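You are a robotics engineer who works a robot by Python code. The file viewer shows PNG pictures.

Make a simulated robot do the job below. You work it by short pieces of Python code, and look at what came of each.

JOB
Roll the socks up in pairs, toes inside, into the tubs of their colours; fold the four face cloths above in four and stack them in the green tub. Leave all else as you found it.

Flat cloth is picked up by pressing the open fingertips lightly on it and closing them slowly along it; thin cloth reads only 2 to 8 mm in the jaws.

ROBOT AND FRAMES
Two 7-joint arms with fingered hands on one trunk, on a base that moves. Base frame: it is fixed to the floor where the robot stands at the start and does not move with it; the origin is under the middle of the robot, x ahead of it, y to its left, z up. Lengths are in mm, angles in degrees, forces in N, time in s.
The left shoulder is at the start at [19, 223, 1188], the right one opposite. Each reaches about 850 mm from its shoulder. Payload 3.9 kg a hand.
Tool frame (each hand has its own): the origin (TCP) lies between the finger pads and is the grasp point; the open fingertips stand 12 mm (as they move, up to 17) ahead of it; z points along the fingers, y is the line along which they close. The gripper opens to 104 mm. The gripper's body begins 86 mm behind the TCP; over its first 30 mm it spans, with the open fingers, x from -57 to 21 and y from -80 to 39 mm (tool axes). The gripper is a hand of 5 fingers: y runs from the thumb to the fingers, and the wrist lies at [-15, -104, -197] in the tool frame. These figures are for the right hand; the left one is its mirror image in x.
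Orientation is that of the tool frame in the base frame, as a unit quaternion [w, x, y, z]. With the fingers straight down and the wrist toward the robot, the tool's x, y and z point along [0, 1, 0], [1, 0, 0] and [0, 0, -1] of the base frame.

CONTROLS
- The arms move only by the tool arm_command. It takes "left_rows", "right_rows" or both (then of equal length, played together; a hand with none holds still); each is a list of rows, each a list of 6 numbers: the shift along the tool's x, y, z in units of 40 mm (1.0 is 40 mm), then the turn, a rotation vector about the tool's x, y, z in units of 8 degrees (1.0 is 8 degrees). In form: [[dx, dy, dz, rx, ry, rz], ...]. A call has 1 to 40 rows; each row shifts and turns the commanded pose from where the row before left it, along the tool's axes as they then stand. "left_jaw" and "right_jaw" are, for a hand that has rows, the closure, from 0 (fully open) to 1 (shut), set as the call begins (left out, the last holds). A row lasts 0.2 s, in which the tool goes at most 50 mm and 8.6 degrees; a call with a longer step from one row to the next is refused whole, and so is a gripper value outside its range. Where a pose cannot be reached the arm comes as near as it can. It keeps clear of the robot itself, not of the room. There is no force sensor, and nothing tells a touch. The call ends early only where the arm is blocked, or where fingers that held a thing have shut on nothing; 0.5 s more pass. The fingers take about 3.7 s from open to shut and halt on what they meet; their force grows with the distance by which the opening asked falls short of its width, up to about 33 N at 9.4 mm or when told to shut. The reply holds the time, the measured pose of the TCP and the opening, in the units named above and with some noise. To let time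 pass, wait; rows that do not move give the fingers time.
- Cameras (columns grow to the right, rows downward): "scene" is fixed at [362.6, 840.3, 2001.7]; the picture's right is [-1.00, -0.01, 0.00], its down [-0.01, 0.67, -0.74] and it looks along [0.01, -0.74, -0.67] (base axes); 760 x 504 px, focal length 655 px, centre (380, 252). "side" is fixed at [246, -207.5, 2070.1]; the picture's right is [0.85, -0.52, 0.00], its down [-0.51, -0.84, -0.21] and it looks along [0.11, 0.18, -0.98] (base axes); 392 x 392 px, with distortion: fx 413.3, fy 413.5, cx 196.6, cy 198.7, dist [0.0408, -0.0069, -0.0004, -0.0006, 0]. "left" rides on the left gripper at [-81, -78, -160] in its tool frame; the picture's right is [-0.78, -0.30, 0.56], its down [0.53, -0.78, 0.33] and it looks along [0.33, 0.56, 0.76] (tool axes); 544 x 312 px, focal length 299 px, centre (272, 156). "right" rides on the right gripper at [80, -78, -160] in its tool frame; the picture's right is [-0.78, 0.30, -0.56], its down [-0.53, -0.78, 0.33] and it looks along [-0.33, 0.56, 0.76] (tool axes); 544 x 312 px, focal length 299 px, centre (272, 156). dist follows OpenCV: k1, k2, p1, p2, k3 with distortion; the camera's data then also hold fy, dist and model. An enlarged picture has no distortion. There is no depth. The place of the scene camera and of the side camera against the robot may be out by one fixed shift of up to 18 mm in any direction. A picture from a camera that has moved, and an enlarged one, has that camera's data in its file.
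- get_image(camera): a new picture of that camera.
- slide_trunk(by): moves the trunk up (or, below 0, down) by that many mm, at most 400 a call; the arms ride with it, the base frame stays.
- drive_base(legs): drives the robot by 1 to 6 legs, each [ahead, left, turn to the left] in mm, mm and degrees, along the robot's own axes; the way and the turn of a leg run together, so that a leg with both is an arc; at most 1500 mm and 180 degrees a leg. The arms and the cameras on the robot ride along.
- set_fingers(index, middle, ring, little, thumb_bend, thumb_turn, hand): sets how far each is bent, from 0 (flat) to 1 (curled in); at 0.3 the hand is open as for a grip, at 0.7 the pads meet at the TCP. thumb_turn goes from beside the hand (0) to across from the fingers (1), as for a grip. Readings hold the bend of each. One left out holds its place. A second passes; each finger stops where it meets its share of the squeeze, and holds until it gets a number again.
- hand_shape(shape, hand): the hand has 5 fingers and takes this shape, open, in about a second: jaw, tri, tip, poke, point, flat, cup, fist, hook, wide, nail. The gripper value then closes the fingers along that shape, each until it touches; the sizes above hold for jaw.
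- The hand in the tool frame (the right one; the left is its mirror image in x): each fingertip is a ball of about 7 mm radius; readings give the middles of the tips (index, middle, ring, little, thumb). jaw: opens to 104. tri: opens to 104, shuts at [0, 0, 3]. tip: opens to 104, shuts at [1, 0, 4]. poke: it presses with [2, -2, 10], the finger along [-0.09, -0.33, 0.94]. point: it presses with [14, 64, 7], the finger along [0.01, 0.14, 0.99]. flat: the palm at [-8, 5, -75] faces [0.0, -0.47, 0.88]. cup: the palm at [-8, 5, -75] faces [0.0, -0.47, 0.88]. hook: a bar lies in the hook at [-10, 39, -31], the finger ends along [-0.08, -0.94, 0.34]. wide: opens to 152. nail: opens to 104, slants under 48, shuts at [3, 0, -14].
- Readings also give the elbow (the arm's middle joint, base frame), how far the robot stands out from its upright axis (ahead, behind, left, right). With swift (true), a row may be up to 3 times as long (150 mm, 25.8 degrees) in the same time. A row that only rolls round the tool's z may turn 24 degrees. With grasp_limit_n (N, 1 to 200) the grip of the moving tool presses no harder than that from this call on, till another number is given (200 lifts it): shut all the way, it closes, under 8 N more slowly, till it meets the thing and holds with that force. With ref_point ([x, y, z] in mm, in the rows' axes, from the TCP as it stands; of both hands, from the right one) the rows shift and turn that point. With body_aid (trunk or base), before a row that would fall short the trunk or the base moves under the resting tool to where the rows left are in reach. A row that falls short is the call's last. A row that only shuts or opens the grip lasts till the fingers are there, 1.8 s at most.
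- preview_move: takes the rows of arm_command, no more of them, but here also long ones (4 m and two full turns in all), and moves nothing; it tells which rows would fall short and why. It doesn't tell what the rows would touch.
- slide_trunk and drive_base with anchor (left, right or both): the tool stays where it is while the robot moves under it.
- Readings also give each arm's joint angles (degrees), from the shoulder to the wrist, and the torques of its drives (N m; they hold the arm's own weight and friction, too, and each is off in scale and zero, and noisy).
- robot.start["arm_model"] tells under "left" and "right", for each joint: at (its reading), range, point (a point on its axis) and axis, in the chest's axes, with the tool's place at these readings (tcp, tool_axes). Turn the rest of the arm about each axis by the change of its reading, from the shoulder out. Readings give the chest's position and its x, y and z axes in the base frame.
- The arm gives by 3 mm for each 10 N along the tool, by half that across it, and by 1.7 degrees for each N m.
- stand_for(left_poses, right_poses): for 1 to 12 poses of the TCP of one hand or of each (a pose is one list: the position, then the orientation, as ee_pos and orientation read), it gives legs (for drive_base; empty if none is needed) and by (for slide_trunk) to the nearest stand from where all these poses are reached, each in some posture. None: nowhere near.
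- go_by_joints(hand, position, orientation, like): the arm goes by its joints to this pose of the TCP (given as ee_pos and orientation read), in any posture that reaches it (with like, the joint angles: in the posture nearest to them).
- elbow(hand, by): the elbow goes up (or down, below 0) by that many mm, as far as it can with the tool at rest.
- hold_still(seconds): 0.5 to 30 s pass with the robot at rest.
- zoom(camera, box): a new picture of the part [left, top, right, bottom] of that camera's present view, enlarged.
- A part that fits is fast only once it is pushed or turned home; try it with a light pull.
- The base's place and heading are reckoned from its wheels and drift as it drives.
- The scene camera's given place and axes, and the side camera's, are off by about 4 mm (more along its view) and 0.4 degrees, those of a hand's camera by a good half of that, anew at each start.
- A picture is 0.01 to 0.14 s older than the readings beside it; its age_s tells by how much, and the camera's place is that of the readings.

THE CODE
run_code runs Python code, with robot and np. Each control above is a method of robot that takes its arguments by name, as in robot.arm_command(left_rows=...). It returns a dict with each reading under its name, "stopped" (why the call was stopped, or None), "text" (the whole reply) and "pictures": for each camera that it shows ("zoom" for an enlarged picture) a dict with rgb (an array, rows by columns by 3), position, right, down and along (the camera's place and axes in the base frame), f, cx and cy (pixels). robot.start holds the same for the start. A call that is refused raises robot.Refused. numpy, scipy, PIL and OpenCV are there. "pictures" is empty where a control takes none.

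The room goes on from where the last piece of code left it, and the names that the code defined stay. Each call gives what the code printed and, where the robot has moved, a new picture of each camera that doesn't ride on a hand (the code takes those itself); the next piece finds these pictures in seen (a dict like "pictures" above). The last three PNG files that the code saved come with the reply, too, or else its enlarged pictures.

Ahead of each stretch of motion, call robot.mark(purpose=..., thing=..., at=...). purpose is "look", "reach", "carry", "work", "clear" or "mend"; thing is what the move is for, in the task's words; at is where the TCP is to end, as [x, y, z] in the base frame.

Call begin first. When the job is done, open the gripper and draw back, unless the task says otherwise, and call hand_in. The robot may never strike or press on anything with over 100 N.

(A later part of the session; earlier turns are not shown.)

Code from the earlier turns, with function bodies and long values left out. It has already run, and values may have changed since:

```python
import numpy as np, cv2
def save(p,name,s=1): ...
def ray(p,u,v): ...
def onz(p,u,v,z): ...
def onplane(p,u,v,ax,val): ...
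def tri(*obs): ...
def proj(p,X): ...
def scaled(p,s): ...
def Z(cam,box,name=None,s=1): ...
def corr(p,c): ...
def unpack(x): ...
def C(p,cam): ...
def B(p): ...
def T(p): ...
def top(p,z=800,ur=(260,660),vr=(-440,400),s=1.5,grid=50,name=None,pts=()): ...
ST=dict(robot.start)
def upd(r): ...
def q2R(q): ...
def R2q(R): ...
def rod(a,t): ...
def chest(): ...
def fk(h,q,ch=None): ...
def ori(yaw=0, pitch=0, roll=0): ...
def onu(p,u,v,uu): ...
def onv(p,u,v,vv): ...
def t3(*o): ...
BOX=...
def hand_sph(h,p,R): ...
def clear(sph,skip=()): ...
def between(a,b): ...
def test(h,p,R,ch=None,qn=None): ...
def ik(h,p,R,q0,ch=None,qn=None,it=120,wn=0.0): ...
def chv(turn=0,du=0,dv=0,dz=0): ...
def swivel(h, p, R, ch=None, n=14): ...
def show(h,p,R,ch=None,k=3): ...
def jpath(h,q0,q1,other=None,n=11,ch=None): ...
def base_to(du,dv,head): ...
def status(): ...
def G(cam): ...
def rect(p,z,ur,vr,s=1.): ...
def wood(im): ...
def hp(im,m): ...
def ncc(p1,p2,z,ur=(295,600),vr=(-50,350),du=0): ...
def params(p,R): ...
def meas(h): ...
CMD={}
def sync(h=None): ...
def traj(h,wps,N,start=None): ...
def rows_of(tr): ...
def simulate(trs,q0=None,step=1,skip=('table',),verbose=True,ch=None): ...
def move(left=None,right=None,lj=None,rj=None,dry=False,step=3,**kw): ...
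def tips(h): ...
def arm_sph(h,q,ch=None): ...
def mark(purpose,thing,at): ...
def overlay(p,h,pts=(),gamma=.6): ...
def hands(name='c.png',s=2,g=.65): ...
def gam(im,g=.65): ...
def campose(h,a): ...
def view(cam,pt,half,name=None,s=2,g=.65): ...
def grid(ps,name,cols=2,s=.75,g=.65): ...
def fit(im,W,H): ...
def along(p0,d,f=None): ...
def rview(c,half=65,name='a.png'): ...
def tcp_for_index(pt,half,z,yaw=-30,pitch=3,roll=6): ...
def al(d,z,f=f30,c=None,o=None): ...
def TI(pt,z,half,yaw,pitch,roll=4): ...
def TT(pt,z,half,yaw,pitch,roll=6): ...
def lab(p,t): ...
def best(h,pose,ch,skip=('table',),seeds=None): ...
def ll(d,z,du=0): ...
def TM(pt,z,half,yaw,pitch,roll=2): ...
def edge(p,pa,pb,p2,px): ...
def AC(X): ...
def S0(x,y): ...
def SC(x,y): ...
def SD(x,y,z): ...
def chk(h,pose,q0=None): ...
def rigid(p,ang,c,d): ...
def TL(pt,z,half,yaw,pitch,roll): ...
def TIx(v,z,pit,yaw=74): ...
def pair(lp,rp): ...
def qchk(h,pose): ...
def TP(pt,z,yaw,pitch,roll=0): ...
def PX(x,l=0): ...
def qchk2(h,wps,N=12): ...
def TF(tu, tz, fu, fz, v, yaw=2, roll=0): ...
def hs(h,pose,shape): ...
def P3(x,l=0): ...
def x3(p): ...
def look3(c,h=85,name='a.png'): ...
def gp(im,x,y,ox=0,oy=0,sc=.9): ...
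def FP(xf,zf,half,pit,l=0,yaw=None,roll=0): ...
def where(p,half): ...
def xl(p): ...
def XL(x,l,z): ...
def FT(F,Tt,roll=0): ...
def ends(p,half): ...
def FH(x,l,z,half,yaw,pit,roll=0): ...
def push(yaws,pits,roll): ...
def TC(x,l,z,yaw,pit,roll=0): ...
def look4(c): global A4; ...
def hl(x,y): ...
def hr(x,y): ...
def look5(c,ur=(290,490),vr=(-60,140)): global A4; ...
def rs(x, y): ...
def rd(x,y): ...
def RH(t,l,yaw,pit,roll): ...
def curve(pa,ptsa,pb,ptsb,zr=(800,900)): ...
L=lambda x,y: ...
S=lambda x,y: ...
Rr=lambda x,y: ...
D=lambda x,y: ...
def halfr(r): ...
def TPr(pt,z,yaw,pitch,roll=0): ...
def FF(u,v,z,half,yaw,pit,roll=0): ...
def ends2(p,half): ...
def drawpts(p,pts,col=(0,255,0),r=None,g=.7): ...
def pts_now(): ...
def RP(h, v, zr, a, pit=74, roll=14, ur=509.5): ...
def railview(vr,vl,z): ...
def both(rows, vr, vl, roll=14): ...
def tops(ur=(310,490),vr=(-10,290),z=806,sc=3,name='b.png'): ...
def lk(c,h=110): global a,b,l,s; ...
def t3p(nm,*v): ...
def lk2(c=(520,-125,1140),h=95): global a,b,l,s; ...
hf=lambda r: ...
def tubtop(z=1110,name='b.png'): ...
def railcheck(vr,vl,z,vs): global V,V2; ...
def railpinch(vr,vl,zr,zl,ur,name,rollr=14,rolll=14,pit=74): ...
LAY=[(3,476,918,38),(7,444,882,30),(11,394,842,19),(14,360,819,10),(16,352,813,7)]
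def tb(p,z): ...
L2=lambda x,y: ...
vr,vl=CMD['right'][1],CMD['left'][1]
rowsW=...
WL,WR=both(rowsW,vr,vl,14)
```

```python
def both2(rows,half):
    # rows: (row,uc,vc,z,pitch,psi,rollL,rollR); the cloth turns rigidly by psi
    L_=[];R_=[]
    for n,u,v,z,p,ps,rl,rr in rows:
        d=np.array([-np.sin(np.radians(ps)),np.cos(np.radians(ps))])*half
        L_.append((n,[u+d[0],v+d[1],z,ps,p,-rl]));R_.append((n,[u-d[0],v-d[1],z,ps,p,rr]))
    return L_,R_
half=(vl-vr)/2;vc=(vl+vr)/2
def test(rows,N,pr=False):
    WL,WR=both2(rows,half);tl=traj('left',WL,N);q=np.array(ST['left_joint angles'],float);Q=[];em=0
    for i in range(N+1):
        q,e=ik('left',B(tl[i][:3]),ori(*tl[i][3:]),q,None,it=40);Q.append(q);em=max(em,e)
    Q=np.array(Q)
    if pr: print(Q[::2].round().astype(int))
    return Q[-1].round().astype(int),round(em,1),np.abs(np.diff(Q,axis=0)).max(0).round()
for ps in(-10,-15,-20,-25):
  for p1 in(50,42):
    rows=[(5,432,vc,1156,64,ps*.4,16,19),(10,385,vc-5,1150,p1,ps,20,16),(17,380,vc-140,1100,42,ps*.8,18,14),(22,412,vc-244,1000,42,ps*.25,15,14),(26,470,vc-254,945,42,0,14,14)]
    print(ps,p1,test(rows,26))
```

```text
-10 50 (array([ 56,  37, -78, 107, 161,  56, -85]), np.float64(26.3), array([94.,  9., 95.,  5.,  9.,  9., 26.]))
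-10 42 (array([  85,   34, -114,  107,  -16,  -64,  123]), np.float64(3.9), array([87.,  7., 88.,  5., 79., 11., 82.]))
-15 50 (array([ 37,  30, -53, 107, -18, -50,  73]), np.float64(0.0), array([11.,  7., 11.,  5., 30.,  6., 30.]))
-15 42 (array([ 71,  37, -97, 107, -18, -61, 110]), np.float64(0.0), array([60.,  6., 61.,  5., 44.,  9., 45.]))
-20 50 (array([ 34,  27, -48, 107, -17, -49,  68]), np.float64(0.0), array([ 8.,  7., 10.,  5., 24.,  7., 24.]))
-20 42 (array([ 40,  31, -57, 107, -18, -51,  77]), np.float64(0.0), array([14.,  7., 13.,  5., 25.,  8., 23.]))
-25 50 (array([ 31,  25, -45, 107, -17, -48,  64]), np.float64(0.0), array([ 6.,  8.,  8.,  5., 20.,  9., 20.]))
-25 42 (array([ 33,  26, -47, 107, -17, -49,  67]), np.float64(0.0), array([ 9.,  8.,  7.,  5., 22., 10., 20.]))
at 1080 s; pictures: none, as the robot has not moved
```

```python
ps=-25
rowsA=[(5,432,vc,1156,65,ps*.35,16,19),(10,385,vc-5,1150,52,ps,20,16),(17,378,vc-140,1100,44,ps*.8,18,14),(22,410,vc-244,1000,42,ps*.25,15,14),(26,470,vc-254,945,42,0,14,14)]
rowsB=rowsA+[(29,476,vc-254,918,38,0,14,14),(33,444,vc-254,882,30,0,14,14),(37,394,vc-254,842,19,0,14,14),(40,352,vc-254,813,7,0,14,14)]
WL,WR=both2(rowsB,half)
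trs=move(left=WL,right=WR,dry=True,step=2)
```

```text
max step 37.3 6.0
 0 l [ 27  59 -22 106 121  16 -57] e0 [(30, 'upcloth', 'fm'), (45, 'lowcloth', 'fm')] | r [ 71   9 -82  92 -42 -64 101] e0 [(28, 'upcloth', 'fm'), (43, 'lowcloth', 'fm')] | (89, 'cam', 'cam')
 2 l [ 26  63 -22 108 124  14 -55] e0 [(32, 'upcloth', 'fm'), (51, 'lowcloth', 'fm')] | r [ 71   8 -82  96 -38 -70  96] e0 [(36, 'upcloth', 'fm'), (54, 'lowcloth', 'fm')] | (90, 'cam', 'cam')
 4 l [ 24  69 -20 110 128   8 -51] e0 [(37, 'upcloth', 'fm'), (62, 'lowcloth', 'fm')] | r [ 70   4 -80 102 -34 -81  88] e0 [(61, 'upcloth', 'fm'), (80, 'lowcloth', 'fm')] | (91, 'cam', 'cam')
 6 l [ 22  70 -14 108 130  -4 -47] e0 [(39, 'upcloth', 'fm'), (64, 'lowcloth', 'fm')] | r [ 69  -1 -79 105 -32 -94  81] e0 [(91, 'upcloth', 'fm'), (107, 'lowcloth', 'fm')] | (94, 'cam', 'cam')
 8 l [ 27  68 -13 102 133 -22 -46] e0 [(36, 'upcloth', 'fm'), (59, 'lowcloth', 'fm')] | r [  69  -10  -78  103  -33 -111   76] e0 [(123, 'upcloth', 'fm'), (137, 'lowcloth', 'fm')] | (99, 'cam', 'cam')
10 l [ 33  69 -17  99 133 -31 -43] e0 [(34, 'upcloth', 'lit'), (54, 'lowcloth', 'lit')] | r [  60  -18  -71  101  -44 -113   66] e0 [(138, 'upcloth', 'fm'), (149, 'lowcloth', 'fm')] | (96, 'cam', 'cam')
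12 l [ 37  72 -24 104 127 -26 -35] e0 [(42, 'upcloth', 'lit'), (49, 'lowcloth', 'lit')] | r [  57  -16  -68  104  -44 -113   63] e0 [(137, 'upcloth', 'fm'), (143, 'lowcloth', 'fm')] | (87, 'cam', 'cam')
14 l [ 48  74 -41 111 109 -16 -13] e0 [(43, 'lowcloth', 'lit'), (54, 'lrail2', 'lit')] | r [  54  -10  -65  114  -42 -113   60] e0 [(141, 'lowcloth', 'fm'), (142, 'upcloth', 'fm')] | (83, 'cam', 'cam')
16 l [ 53  70 -49 117  61 -17  33] e0 [(39, 'lowcloth', 'lit'), (50, 'lrail2', 'lit')] | r [  50    0  -62  124  -38 -111   58] e0 [(141, 'lrail2', 'fm'), (157, 'lowcloth', 'fm')] | (83, 'cam', 'cam')
18 l [ 44  60 -41 122  37 -30  48] e0 [(39, 'lowcloth', 'lit'), (49, 'lrail2', 'lit')] | r [  45   10  -59  131  -32 -105   60] e0 [(134, 'lrail2', 'fm'), (158, 'shelf', 'lit')] | (82, 'cam', 'cam')
20 l [ 37  44 -40 124  14 -45  55] e0 [(41, 'lowcloth', 'lit'), (61, 'lrail2', 'lit')] | r [ 37  27 -52 134 -22 -87  66] e0 [(93, 'shelf', 'lit'), (100, 'tubs', 'lit')] | (77, 'cam', 'cam')
22 l [ 31  33 -42 122  -3 -51  58] e0 [(40, 'lowcloth', 'fm'), (88, 'lrail2', 'lit')] | r [ 33  38 -49 128 -16 -68  72] e0 [(48, 'shelf', 'lit'), (63, 'tubs', 'lit')] | (73, 'cam', 'cam')
24 l [ 30  27 -42 114 -12 -51  59] e0 [(19, 'lowcloth', 'fm'), (69, 'tray', 'fore')] | r [ 33  40 -49 118 -14 -53  74] e0 [(47, 'shelf', 'lit'), (67, 'tubs', 'lit')] | (70, 'cam', 'cam')
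26 l [ 30  24 -42 107 -16 -47  61] e0 [(8, 'lowcloth', 'lit'), (47, 'tray', 'fore')] | r [ 34  38 -49 109 -14 -44  75] e0 [(58, 'shelf', 'kn'), (73, 'bracket', 'kn')] | (70, 'cam', 'cam')
28 l [ 30  23 -43 104 -15 -47  61] e0 [(25, 'lowcloth', 'lit'), (39, 'tray', 'fore')] | r [ 35  38 -50 106 -13 -43  74] e0 [(75, 'shelf', 'kn'), (84, 'bracket', 'kn')] | (70, 'cam', 'cam')
30 l [ 30  23 -44 103 -12 -48  61] e0 [(35, 'tray', 'fore'), (43, 'lowcloth', 'kn')] | r [ 35  38 -51 105  -9 -44  74] e0 [(89, 'shelf', 'palm'), (98, 'bracket', 'kn')] | (70, 'cam', 'cam')
32 l [ 29  24 -44 105  -9 -51  60] e0 [(38, 'tray', 'fore'), (64, 'lowcloth', 'lit')] | r [ 34  39 -52 107  -6 -46  73] e0 [(107, 'shelf', 'palm'), (115, 'bracket', 'kn')] | (70, 'cam', 'cam')
34 l [ 27  25 -45 107  -6 -54  60] e0 [(39, 'tray', 'fore'), (86, 'ltable', 'fore')] | r [ 34  40 -54 109  -3 -49  73] e0 [(126, 'shelf', 'palm'), (135, 'bracket', 'kn')] | (70, 'cam', 'cam')
36 l [ 26  26 -46 109  -3 -58  59] e0 [(42, 'tray', 'fore'), (87, 'ltable', 'fore')] | r [ 33  42 -55 111   2 -52  72] e0 [(146, 'shelf', 'heel'), (159, 'bracket', 'kn')] | (70, 'cam', 'cam')
38 l [ 25  27 -46 111   3 -64  59] e0 [(46, 'tray', 'fore'), (81, 'ltable', 'kn')] | r [ 32  43 -56 113   9 -56  71] e0 [(165, 'shelf', 'heel'), (176, 'rtable', 'elb')] | (70, 'cam', 'cam')
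40 l [ 24  27 -46 112   9 -69  58] e0 [(49, 'tray', 'fore'), (71, 'ltable', 'kn')] | r [ 33  44 -57 114  16 -60  70] e0 [(176, 'rtable', 'elb'), (179, 'shelf', 'heel')] | (70, 'cam', 'cam')
every row is in reach
left fingertips at the last pose, as now bent (base frame): [[408.0, 133.0, 810.0], [401.0, 160.0, 865.0], [403.0, 178.0, 868.0], [405.0, 191.0, 870.0], [394.0, 138.0, 809.0]]
right fingertips at the last pose, as now bent (base frame): [[358.0, -57.0, 810.0], [336.0, -77.0, 866.0], [328.0, -92.0, 868.0], [324.0, -104.0, 870.0], [342.0, -54.0, 810.0]]
at 1080 s; pictures: scene, side
```

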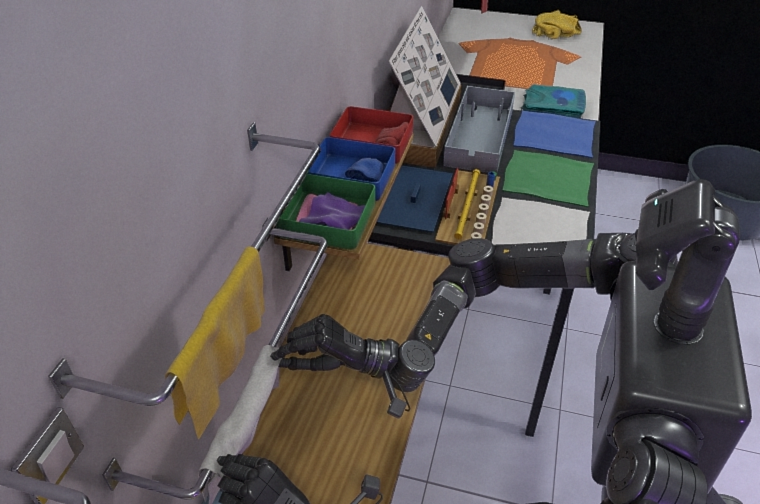

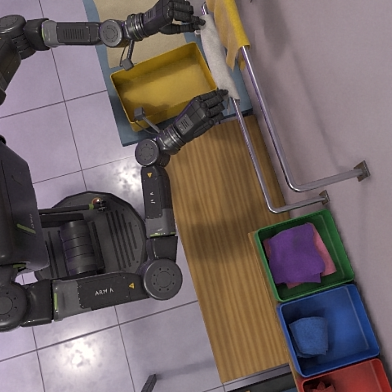

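```python
def both3(rows,half):
    # (row,uc,vc,z,pitch,psi,yawL,yawR,rollL,rollR)
    L_=[];R_=[]
    for n,u,v,z,p,ps,yl,yr,rl,rr in rows:
        d=np.array([-np.sin(np.radians(ps)),np.cos(np.radians(ps))])*half
        L_.append((n,[u+d[0],v+d[1],z,yl,p,-rl]));R_.append((n,[u-d[0],v-d[1],z,yr,p,rr]))
    return L_,R_
rowsA=[(5,432,vc,1156,65,-4,-9,-2,16,19),(11,376,vc-5,1150,52,-14,-28,-5,20,16),(18,374,vc-140,1100,44,-12,-24,-4,18,14),(23,410,vc-244,1000,42,-4,-9,-1,15,14),(27,470,vc-254,945,42,0,0,0,14,14)]
rowsB=rowsA+[(30,476,vc-254,918,38,0,0,0,14,14),(34,444,vc-254,882,30,0,0,0,14,14),(37,394,vc-254,842,19,0,0,0,14,14),(40,352,vc-254,813,7,0,0,0,14,14)]
WL,WR=both3(rowsB,half)
trs=move(left=WL,right=WR,dry=True,step=2)
print(np.linalg.norm(trs['left'][:,:3]-trs['right'][:,:3],axis=1).round(1))
```

```text
max step 36.3 5.6
 0 l [ 27  59 -22 106 121  16 -57] e0 [(30, 'upcloth', 'fm'), (45, 'lowcloth', 'fm')] | r [ 71   9 -82  92 -42 -64 101] e0 [(28, 'upcloth', 'fm'), (43, 'lowcloth', 'fm')] | (89, 'cam', 'cam')
 2 l [ 26  63 -22 108 124  14 -55] e0 [(33, 'upcloth', 'fm'), (52, 'lowcloth', 'fm')] | r [ 71   9 -82  96 -38 -68  97] e0 [(34, 'upcloth', 'fm'), (52, 'lowcloth', 'fm')] | (96, 'cam', 'cam')
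 4 l [ 22  70 -17 111 128   8 -50] e0 [(42, 'upcloth', 'fm'), (66, 'lowcloth', 'fm')] | r [ 71   8 -80 103 -32 -75  90] e0 [(53, 'upcloth', 'fm'), (73, 'lowcloth', 'fm')] | (110, 'cam', 'cam')
 6 l [ 16  70  -8 110 128  -4 -46] e0 [(49, 'upcloth', 'fm'), (72, 'lowcloth', 'fm')] | r [ 71   6 -79 108 -27 -83  85] e0 [(75, 'upcloth', 'fm'), (93, 'lowcloth', 'fm')] | (129, 'cam', 'cam')
 8 l [ 17  68  -2 105 132 -22 -46] e0 [(54, 'upcloth', 'fm'), (74, 'lowcloth', 'fm')] | r [ 70   3 -77 112 -24 -92  81] e0 [(103, 'upcloth', 'fm'), (117, 'lowcloth', 'fm')] | (157, 'cam', 'cam')
10 l [ 22  68  -4 101 135 -34 -46] e0 [(55, 'upcloth', 'lit'), (72, 'lowcloth', 'lit')] | r [  70    0  -76  115  -21 -100   78] e0 [(124, 'upcloth', 'fm'), (135, 'lowcloth', 'fm')] | (178, 'cam', 'cam')
12 l [ 24  70  -8 102 134 -35 -42] e0 [(56, 'upcloth', 'lit'), (68, 'lowcloth', 'lit')] | r [  70    0  -74  116  -18 -102   77] e0 [(127, 'upcloth', 'fm'), (135, 'lowcloth', 'fm')] | (175, 'cam', 'cam')
14 l [ 29  73 -17 108 127 -27 -33] e0 [(61, 'lowcloth', 'lit'), (62, 'upcloth', 'lit')] | r [  68    5  -72  121  -15 -103   76] e0 [(128, 'upcloth', 'fm'), (131, 'lowcloth', 'fm')] | (167, 'cam', 'cam')
16 l [ 43  74 -37 115 106 -17 -11] e0 [(55, 'lowcloth', 'lit'), (66, 'lrail2', 'lit')] | r [  65   14  -70  128  -12 -102   75] e0 [(132, 'lrail2', 'fm'), (139, 'lowcloth', 'fm')] | (159, 'cam', 'cam')
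18 l [ 47  69 -43 120  62 -19  29] e0 [(52, 'lowcloth', 'lit'), (63, 'lrail2', 'lit')] | r [ 62  24 -68 134 -10 -97  76] e0 [(127, 'lrail2', 'fm'), (161, 'lowcloth', 'fm')] | (151, 'cam', 'cam')
20 l [ 37  54 -36 124  33 -34  46] e0 [(51, 'lowcloth', 'lit'), (62, 'lrail2', 'lit')] | r [ 56  36 -67 136  -9 -85  80] e0 [(112, 'shelf', 'lit'), (114, 'lrail2', 'fm')] | (135, 'cam', 'cam')
22 l [ 31  38 -37 124  10 -46  50] e0 [(47, 'lowcloth', 'lit'), (78, 'lrail2', 'lit')] | r [ 51  47 -67 131 -11 -69  85] e0 [(57, 'shelf', 'lit'), (66, 'tubs', 'lit')] | (110, 'cam', 'cam')
24 l [ 27  29 -38 119  -4 -49  52] e0 [(33, 'lowcloth', 'fm'), (81, 'tray', 'fore')] | r [ 48  48 -67 123 -14 -59  89] e0 [(40, 'shelf', 'lit'), (59, 'tubs', 'lit')] | (90, 'cam', 'cam')
26 l [ 27  22 -38 110 -13 -48  54] e0 [(5, 'lowcloth', 'fm'), (54, 'tray', 'fore')] | r [ 48  46 -67 112 -17 -50  91] e0 [(49, 'shelf', 'kn'), (69, 'bracket', 'kn')] | (73, 'cam', 'cam')
28 l [ 27  20 -38 105 -15 -45  55] e0 [(17, 'lowcloth', 'lit'), (40, 'tray', 'fore')] | r [ 48  44 -68 108 -18 -47  92] e0 [(67, 'shelf', 'kn'), (79, 'bracket', 'kn')] | (70, 'cam', 'cam')
30 l [ 27  20 -38 103 -12 -46  55] e0 [(34, 'lowcloth', 'lit'), (35, 'tray', 'fore')] | r [ 48  43 -69 105 -15 -46  91] e0 [(83, 'shelf', 'kn'), (90, 'bracket', 'kn')] | (70, 'cam', 'cam')
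32 l [ 27  20 -39 104 -10 -48  54] e0 [(35, 'tray', 'fore'), (52, 'lowcloth', 'kn')] | r [ 48  44 -70 106 -11 -47  90] e0 [(97, 'shelf', 'palm'), (105, 'bracket', 'kn')] | (70, 'cam', 'cam')
34 l [ 25  21 -40 106  -8 -52  54] e0 [(39, 'tray', 'fore'), (76, 'lowcloth', 'kn')] | r [ 48  45 -71 108  -7 -49  89] e0 [(116, 'shelf', 'palm'), (124, 'bracket', 'kn')] | (70, 'cam', 'cam')
36 l [ 23  23 -40 109  -3 -57  54] e0 [(42, 'tray', 'fore'), (83, 'ltable', 'fore')] | r [ 47  47 -73 111  -1 -52  88] e0 [(143, 'shelf', 'heel'), (155, 'bracket', 'kn')] | (70, 'cam', 'cam')
38 l [ 21  24 -41 111   2 -64  53] e0 [(48, 'tray', 'fore'), (80, 'ltable', 'kn')] | r [ 47  48 -75 113   8 -55  86] e0 [(166, 'shelf', 'heel'), (184, 'tubs', 'heel')] | (70, 'cam', 'cam')
40 l [ 21  24 -41 112   7 -70  53] e0 [(50, 'tray', 'fore'), (71, 'ltable', 'kn')] | r [ 48  48 -77 114  15 -57  84] e0 [(179, 'shelf', 'heel'), (197, 'tubs', 'heel')] | (70, 'cam', 'cam')
every row is in reach
left fingertips at the last pose, as now bent (base frame): [[408.0, 133.0, 810.0], [400.0, 161.0, 866.0], [403.0, 179.0, 868.0], [405.0, 192.0, 870.0], [394.0, 138.0, 809.0]]
right fingertips at the last pose, as now bent (base frame): [[357.0, -58.0, 810.0], [336.0, -77.0, 865.0], [328.0, -93.0, 868.0], [323.0, -105.0, 870.0], [342.0, -54.0, 810.0]]
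[199.3 199.2 199.1 199.1 199.1 199.3 199.5 199.9 200.4 200.7 200.5 199.3
 197.8 197.1 197.1 197.4 198.1 198.7 199.3 199.5 199.5 199.4 199.4 199.3
 199.1 199.2 199.2 199.3 199.3 199.3 199.3 199.3 199.3 199.3 199.3 199.3
 199.3 199.3 199.3 199.3 199.3]
at 1080 s; pictures: scene, side
```

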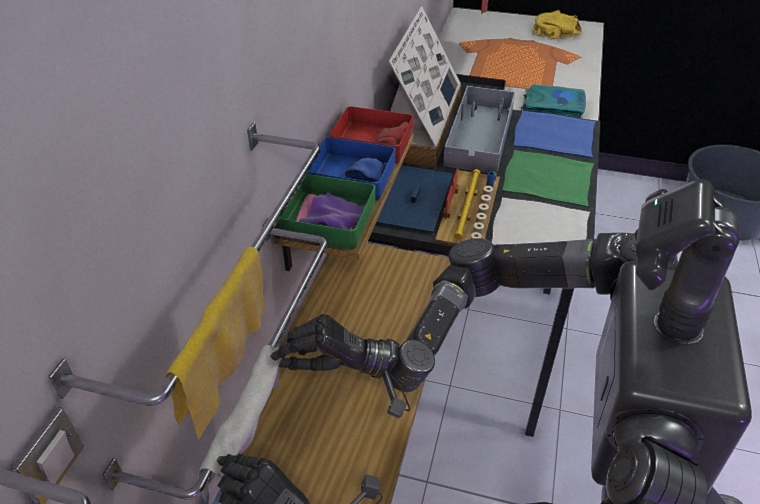

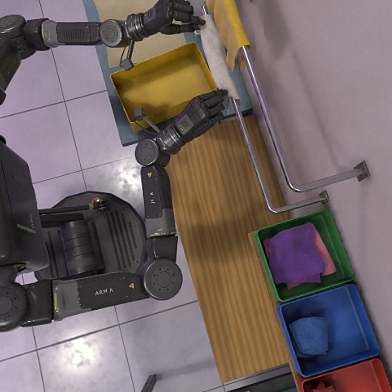

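```python
WL,WR=both3(rowsA,half)
mark('carry','white face cloth',[352,38,813])
r=move(left=WL,right=WR,grasp_limit_n=6)
status()
V=[view('scene',(470,140,880),170,s=1),view('side',(440,140,900),170,s=1),view('left',(480,180,880),130,s=1),view('right',(480,100,880),130,s=1)]
grid(V,'a.png',cols=2,s=.9)
```

```text
left at [ 4.709e+02  2.388e+02  9.459e+02  1.000e-01  4.180e+01 -1.390e+01] off [ 0.9  1.1  0.9  0.1 -0.2  0.1] gap 0.0 elb [ 54. 490. 913.]
right at [471.2  37.8 944.7   0.   41.7  13.9] off [ 1.2 -0.7 -0.3  0.  -0.3 -0.1] gap 1.4 elb [  97. -274. 1026.]
left tcp [470.9 238.8 945.9] gap 0.0 q [ 26  20 -36 107 -14 -46  54] elb [ 54. 490. 913.] [(7, 'lowcloth', 'lit'), (46, 'tray', 'fore'), (88, 'ltable', 'fore')]
right tcp [471.2  37.8 944.7] gap 1.4 q [ 49  44 -68 109 -17 -49  91] elb [  97. -274. 1026.] [(58, 'shelf', 'kn'), (72, 'bracket', 'kn'), (78, 'tubs', 'kn')]
t 1086.8 base [-112.4  165.8] -15.1 chest z 1189.5 stopped None
at 1087 s; pictures: scene, side, a.png
```

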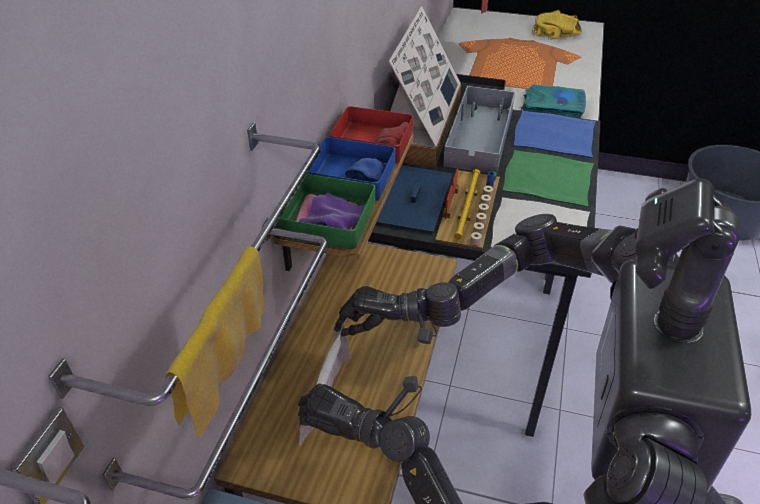

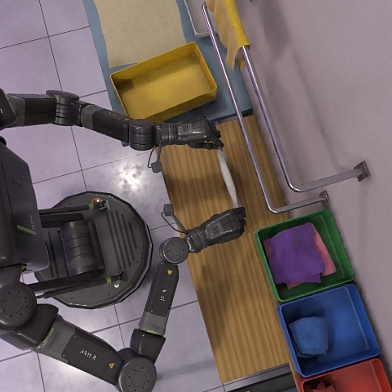

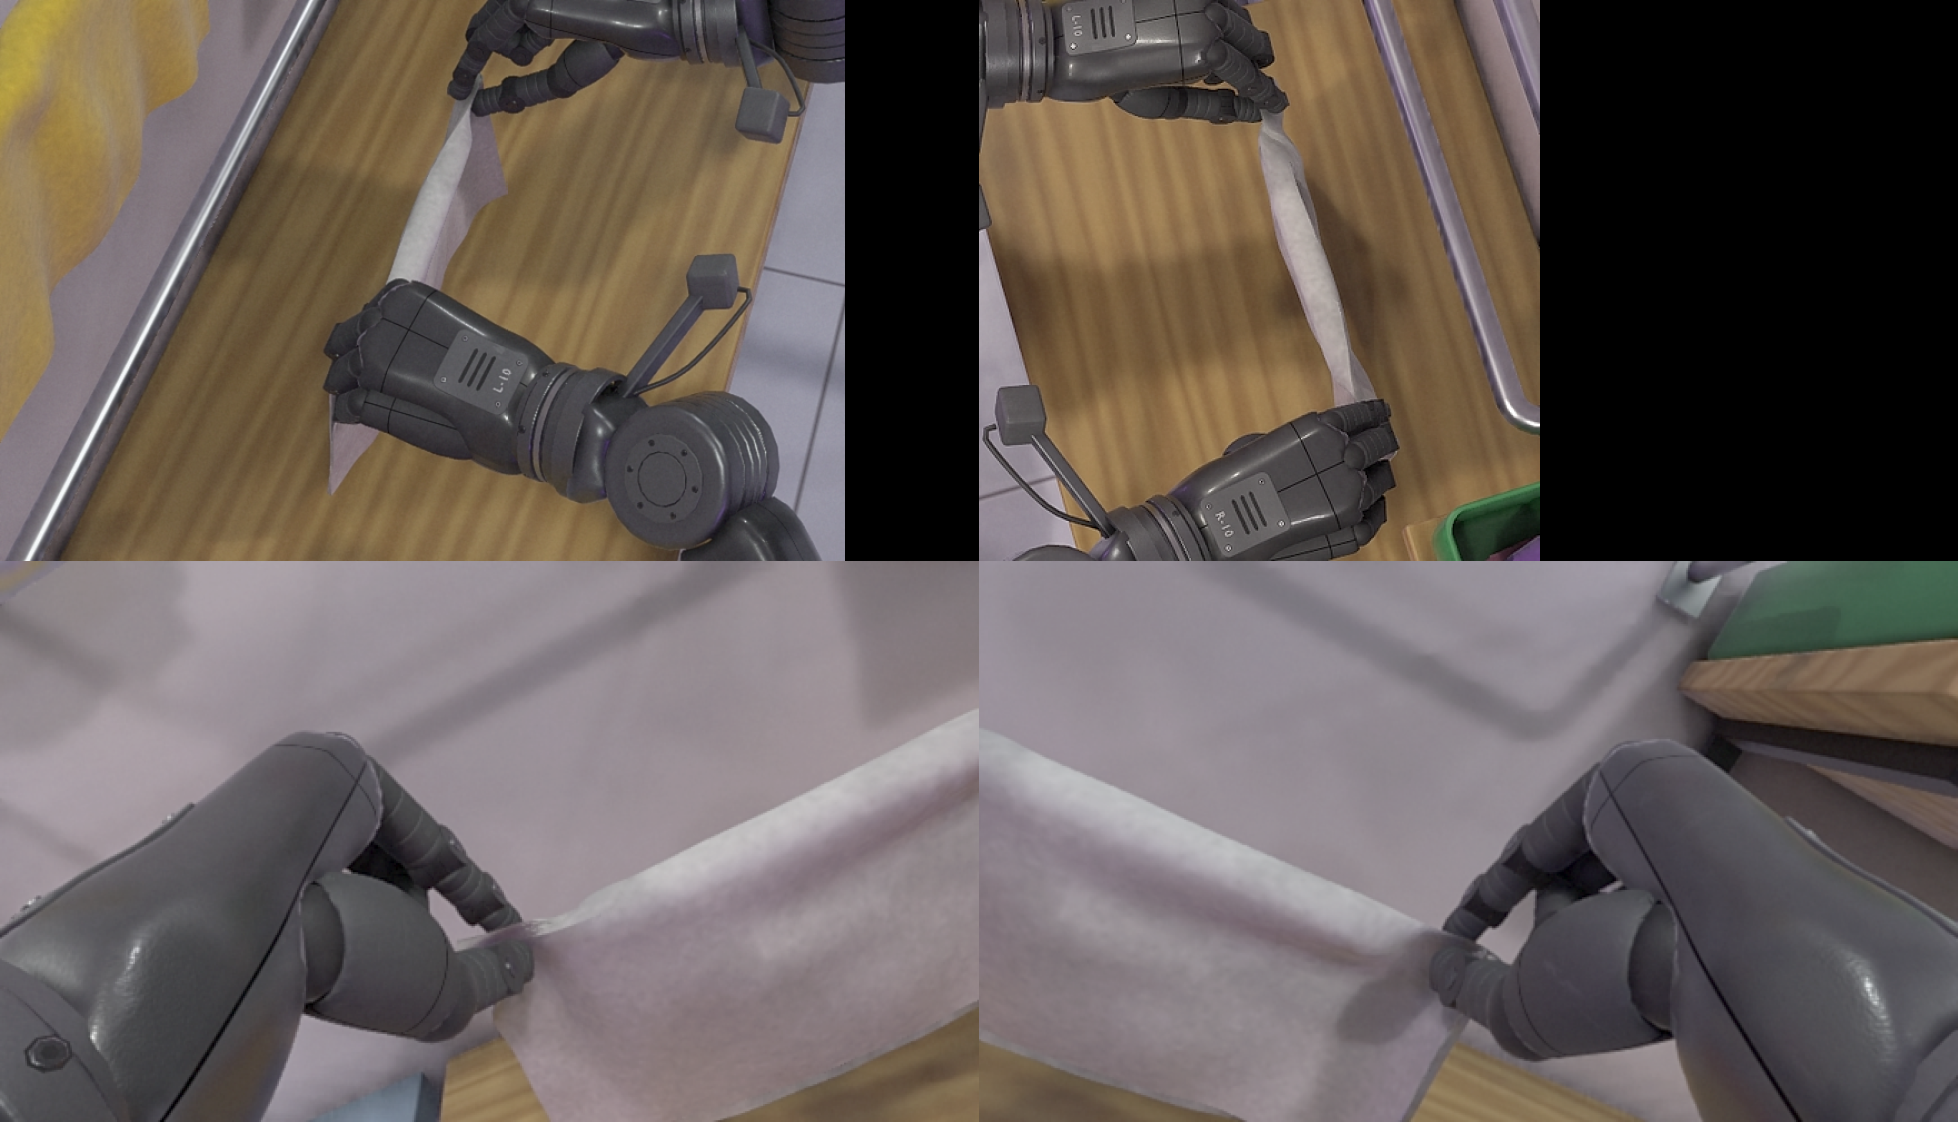

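```python
BOX.pop('lowcloth')
vr,vl=CMD['right'][1],CMD['left'][1]
WL,WR=both(LAY,vr,vl,14)
mark('work','white face cloth',[352,vr,813])
r=move(left=WL,right=WR)
status()
print(tops())
V=[view('scene',(400,140,810),170,s=1),view('side',(400,140,810),190,s=1),view('left',(400,180,810),160,s=1),view('right',(400,100,810),160,s=1)]
grid(V,'a.png',cols=2,s=.9)
```

```text
left at [ 3.529e+02  2.392e+02  8.143e+02 -1.000e-01  7.000e+00 -1.380e+01] off [ 0.9  1.5  1.3 -0.1 -0.   0.2] gap 0.0 elb [ 23. 511. 907.]
right at [3.525e+02 3.680e+01 8.130e+02 2.000e-01 6.800e+00 1.400e+01] off [ 0.5 -1.7  0.   0.2 -0.2 -0. ] gap 1.7 elb [  84. -289. 1034.]
left tcp [352.9 239.2 814.3] gap 0.0 q [ 21  24 -41 112   8 -70  52] elb [ 23. 511. 907.] [(31, 'table', 'thm'), (50, 'tray', 'fore'), (70, 'ltable', 'kn')]
right tcp [352.5  36.8 813. ] gap 1.7 q [ 49  48 -77 114  16 -57  83] elb [  84. -289. 1034.] [(31, 'table', 'thm'), (178, 'shelf', 'heel'), (196, 'tubs', 'heel')]
t 1091.4 base [-112.4  165.8] -15.1 chest z 1189.7 stopped None
(540, 1800, 3)
at 1091 s; pictures: scene, side, b.png, a.png
```

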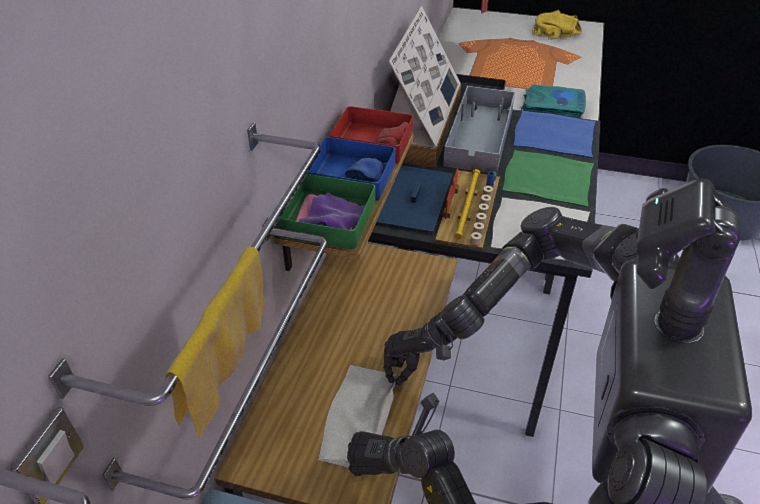

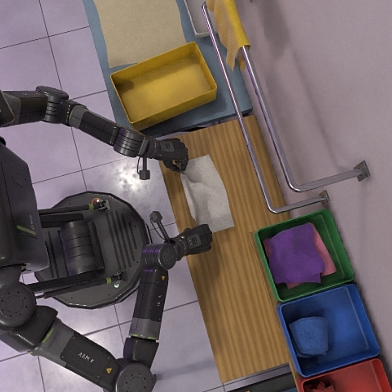

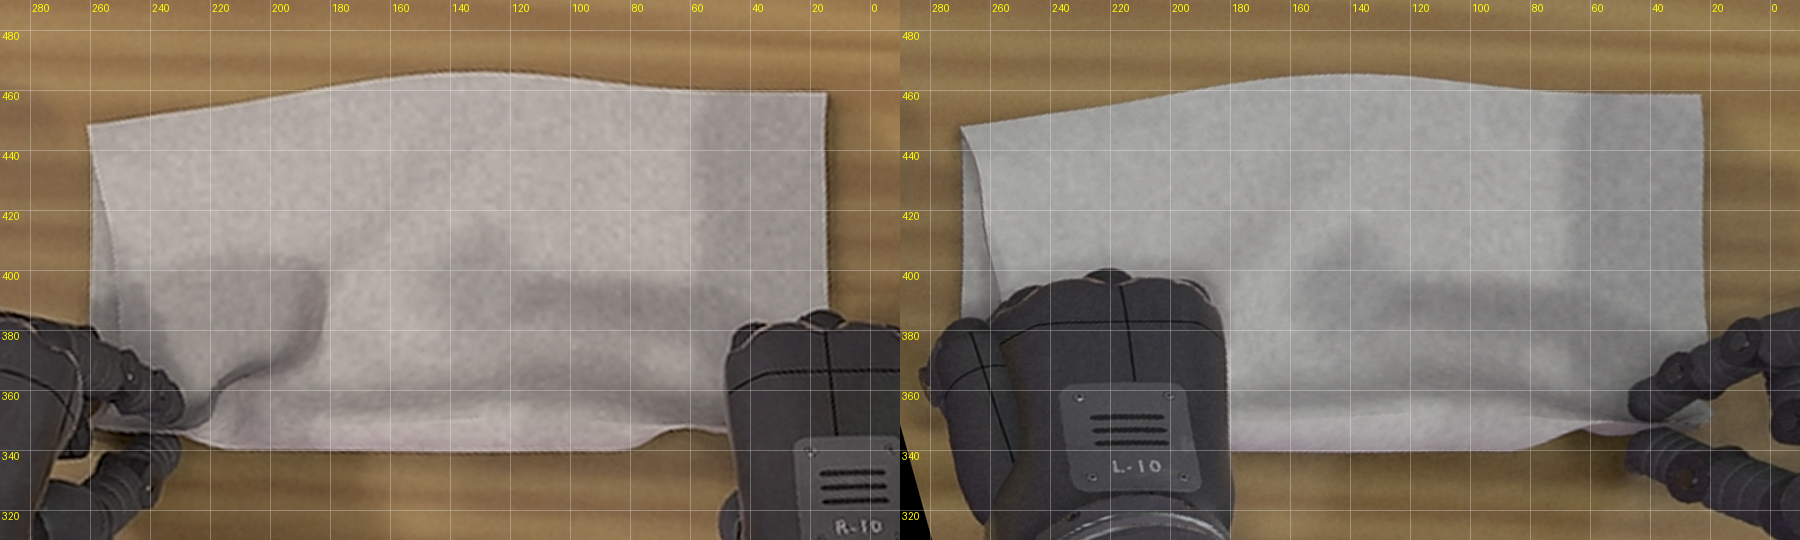

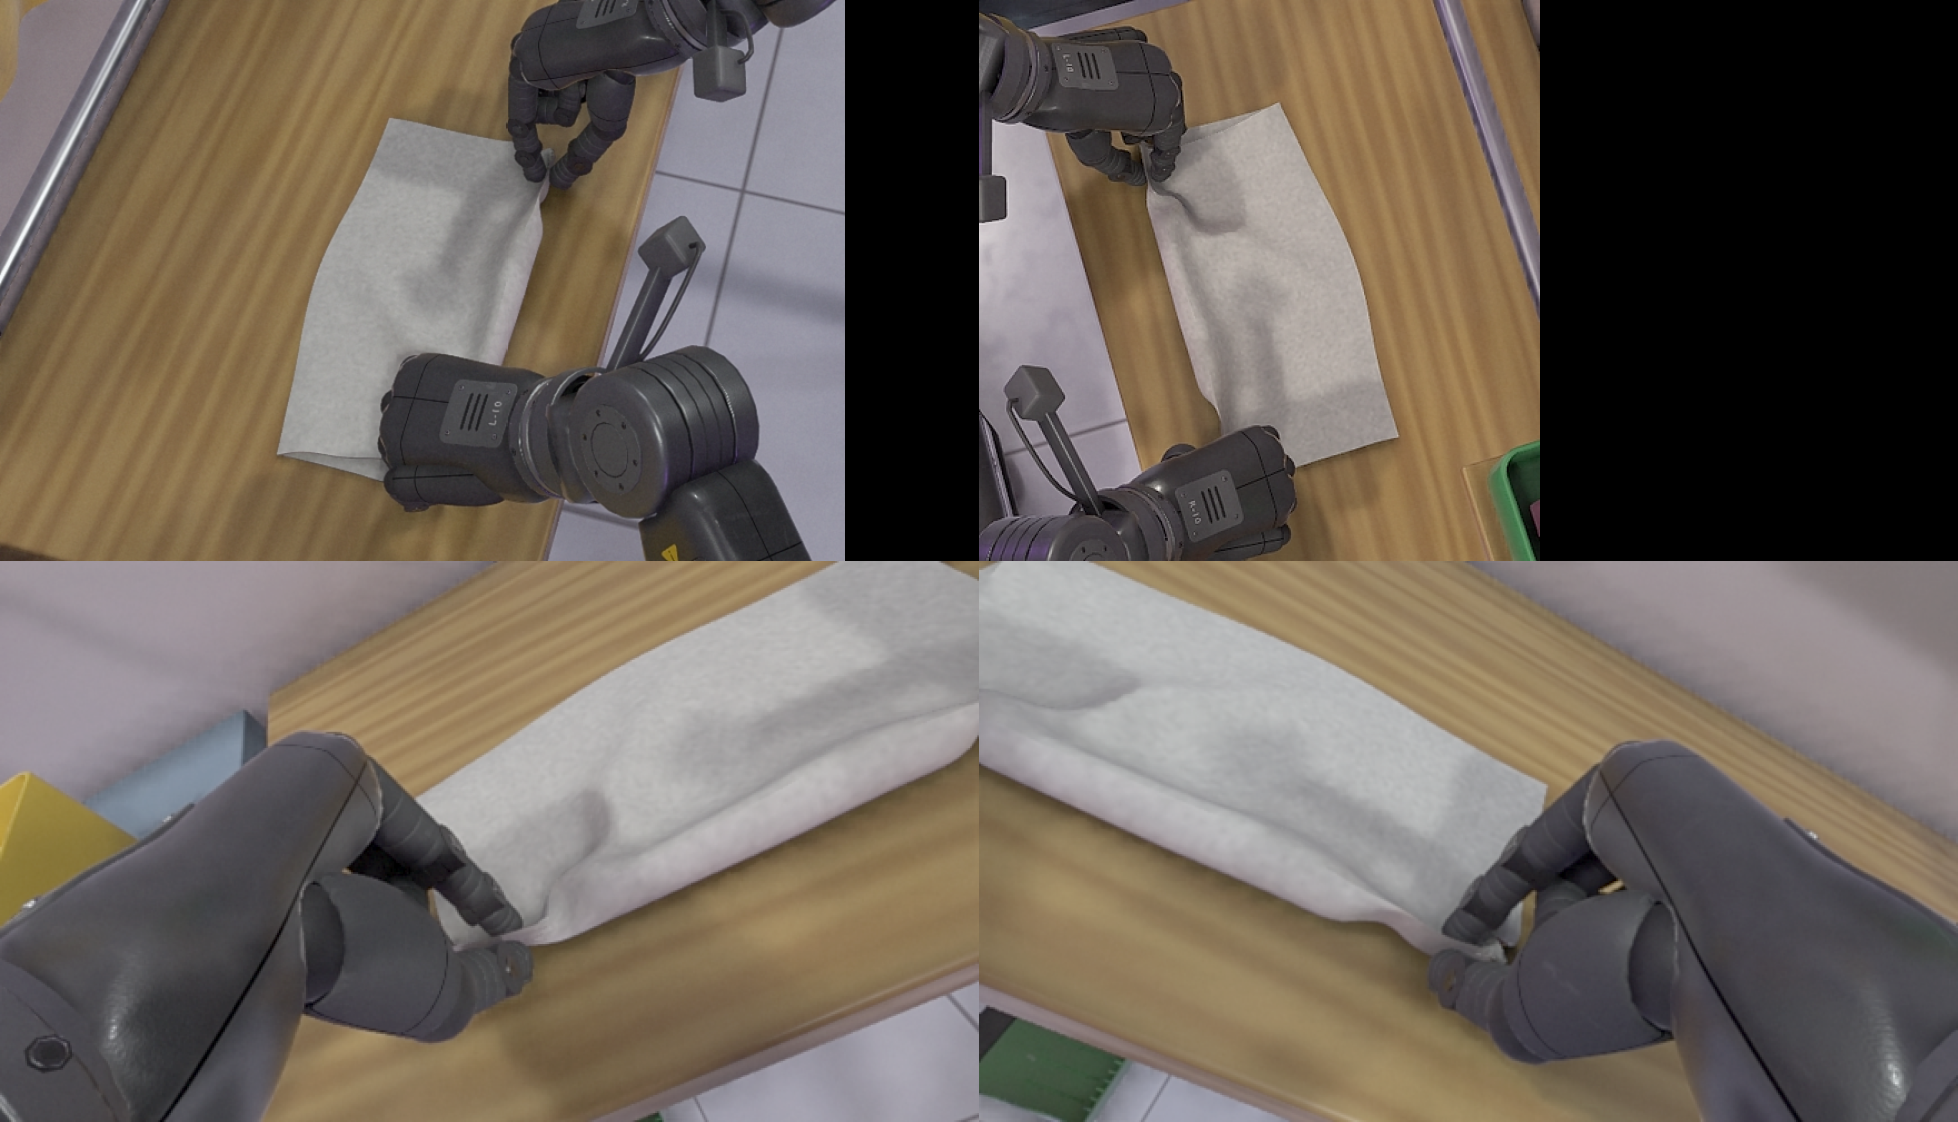

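```python
cR=CMD['right'].copy()
WR=[(4,cR+[-9,0,0,0,0,0]),(7,cR+[-10,1,22,4,-1,-2]),(14,[374,52,840,46,3,2]),(22,[399,59,826,90,1,-8])]
trs=move(right=WR,dry=True,step=3)
# flip afterwards
q=simulate(trs,verbose=False)
FL=[(3,[399,92,834,90,0,-8]),(7,[399,122,855,90,-3,-6]),(11,[399,150,858,90,-8,-4]),(14,[399,182,847,90,-15,-2]),(19,[399,222,823,90,-22,0])]
tr=traj('right',FL,19,start=[399,85,812,90,1,-8]);q2=simulate({'right':tr},q0=q,step=3)
```

```text
max step 10.3 7.4
 0 r [ 49  48 -77 114  16 -57  84] e0 [(179, 'shelf', 'heel'), (197, 'tubs', 'heel')] | (72, 'cam', 'cam')
 3 r [ 48  49 -77 116  15 -58  84] e0 [(184, 'shelf', 'heel'), (198, 'rtable', 'elb')] | (72, 'cam', 'cam')
 6 r [ 50  49 -77 117  19 -59  81] e0 [(173, 'shelf', 'heel'), (191, 'tubs', 'heel')] | (73, 'cam', 'cam')
 9 r [ 56  50 -80 115  28 -54  69] e0 [(155, 'shelf', 'heel'), (172, 'tubs', 'heel')] | (79, 'cam', 'cam')
12 r [ 66  49 -87 107  48 -42  40] e0 [(125, 'shelf', 'flange'), (138, 'tubs', 'wrist')] | (99, 'cam', 'cam')
15 r [ 74  45 -94  99  72 -36   5] e0 [(88, 'shelf', 'wrist'), (100, 'tubs', 'wrist')] | (124, 'cam', 'cam')
18 r [ 74  41 -93  89  95 -39 -36] e0 [(55, 'shelf', 'wrist'), (70, 'tubs', 'wrist')] | (117, 'fm', 'fm')
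21 r [ 72  38 -90  82 105 -46 -60] e0 [(37, 'shelf', 'wrist'), (55, 'tubs', 'wrist')] | (114, 'fm', 'fm')
22 r [ 72  38 -89  81 105 -47 -62] e0 [(36, 'shelf', 'wrist'), (54, 'tubs', 'wrist')] | (114, 'fm', 'fm')
every row is in reach
right fingertips at the last pose, as now bent (base frame): [[402.0, -43.0, 822.0], [401.0, -53.0, 884.0], [414.0, -60.0, 895.0], [425.0, -63.0, 900.0], [399.0, -59.0, 823.0]]
 0 r [ 71  34 -91  79 104 -45 -60] e0 [(48, 'shelf', 'wrist'), (68, 'tubs', 'wrist')] | (88, 'fm', 'fm')
 3 r [ 74  34 -91  81 102 -46 -56] e0 [(36, 'shelf', 'wrist'), (54, 'tubs', 'wrist')] | (81, 'fm', 'fm')
 6 r [ 77  30 -92  81 101 -49 -50] e0 [(41, 'shelf', 'wrist'), (54, 'tubs', 'wrist')] | (59, 'kn', 'fm')
 9 r [ 80  25 -94  78 100 -51 -46] e0 [(57, 'shelf', 'fore'), (66, 'tubs', 'fore')] | (37, 'kn', 'fm')
12 r [ 82  19 -96  74  99 -55 -41] e0 [(74, 'lrail2', 'wrist'), (77, 'shelf', 'fore')] | (14, 'kn', 'fm')
15 r [ 82   9 -99  64  98 -59 -38] e0 [(73, 'lrail2', 'wrist'), (105, 'shelf', 'fore')] | (-13, 'fm', 'fm')
18 r [  81   -1 -101   53   97  -63  -38] e0 [(79, 'lrail2', 'wrist'), (87, 'ltable', 'lit')] | (-11, 'fm', 'fm')
19 r [  81   -2 -101   52   97  -63  -38] e0 [(80, 'lrail2', 'wrist'), (83, 'ltable', 'lit')] | (-11, 'kn', 'kn')
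at 1091 s; pictures: scene, side
```

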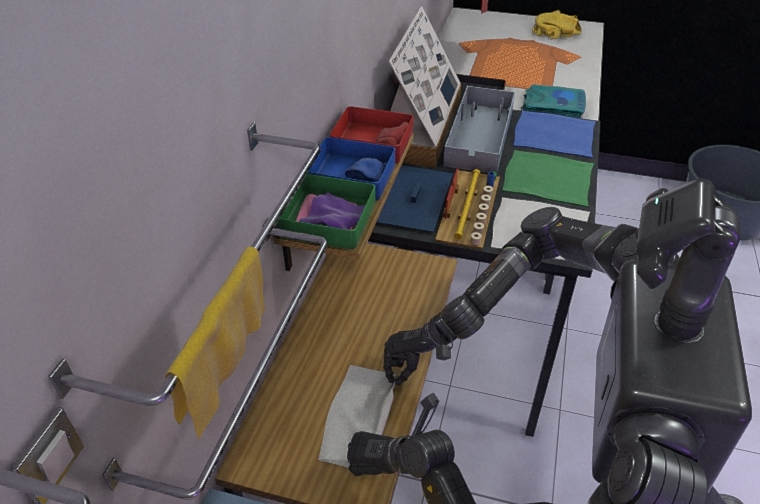

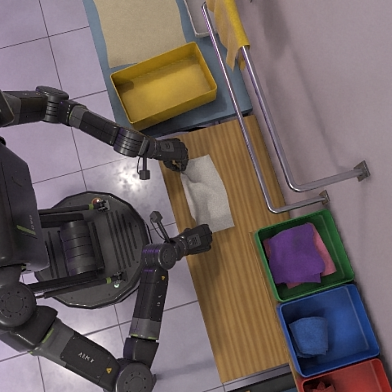

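```python
mark('reach','white face cloth',[399,59,812])
r=move(right=WR,rj=0.52)
print(np.round(tips('right')[[0,4]],1))
print(tops())
p=view('right',(400,45,805),65,s=1)
i1=top(p,z=804,ur=(330,470),vr=(0,120),s=5,grid=10)
save(np.hstack([cv2.resize(gam(p['rgb'],.65),(1220,700)),np.array(i1)]),'a.png')
```

```text
right at [400.5  57.8 825.3  90.    0.9  -7.7] off [ 1.5 -1.2 -0.7  0.  -0.1  0.3] gap 50.4 elb [ 165. -242. 1092.]
[[400.8  90.2 821.8]
 [400.9  24.9 821.8]]
(540, 1800, 3)
at 1096 s; pictures: scene, side, b.png, a.png
```

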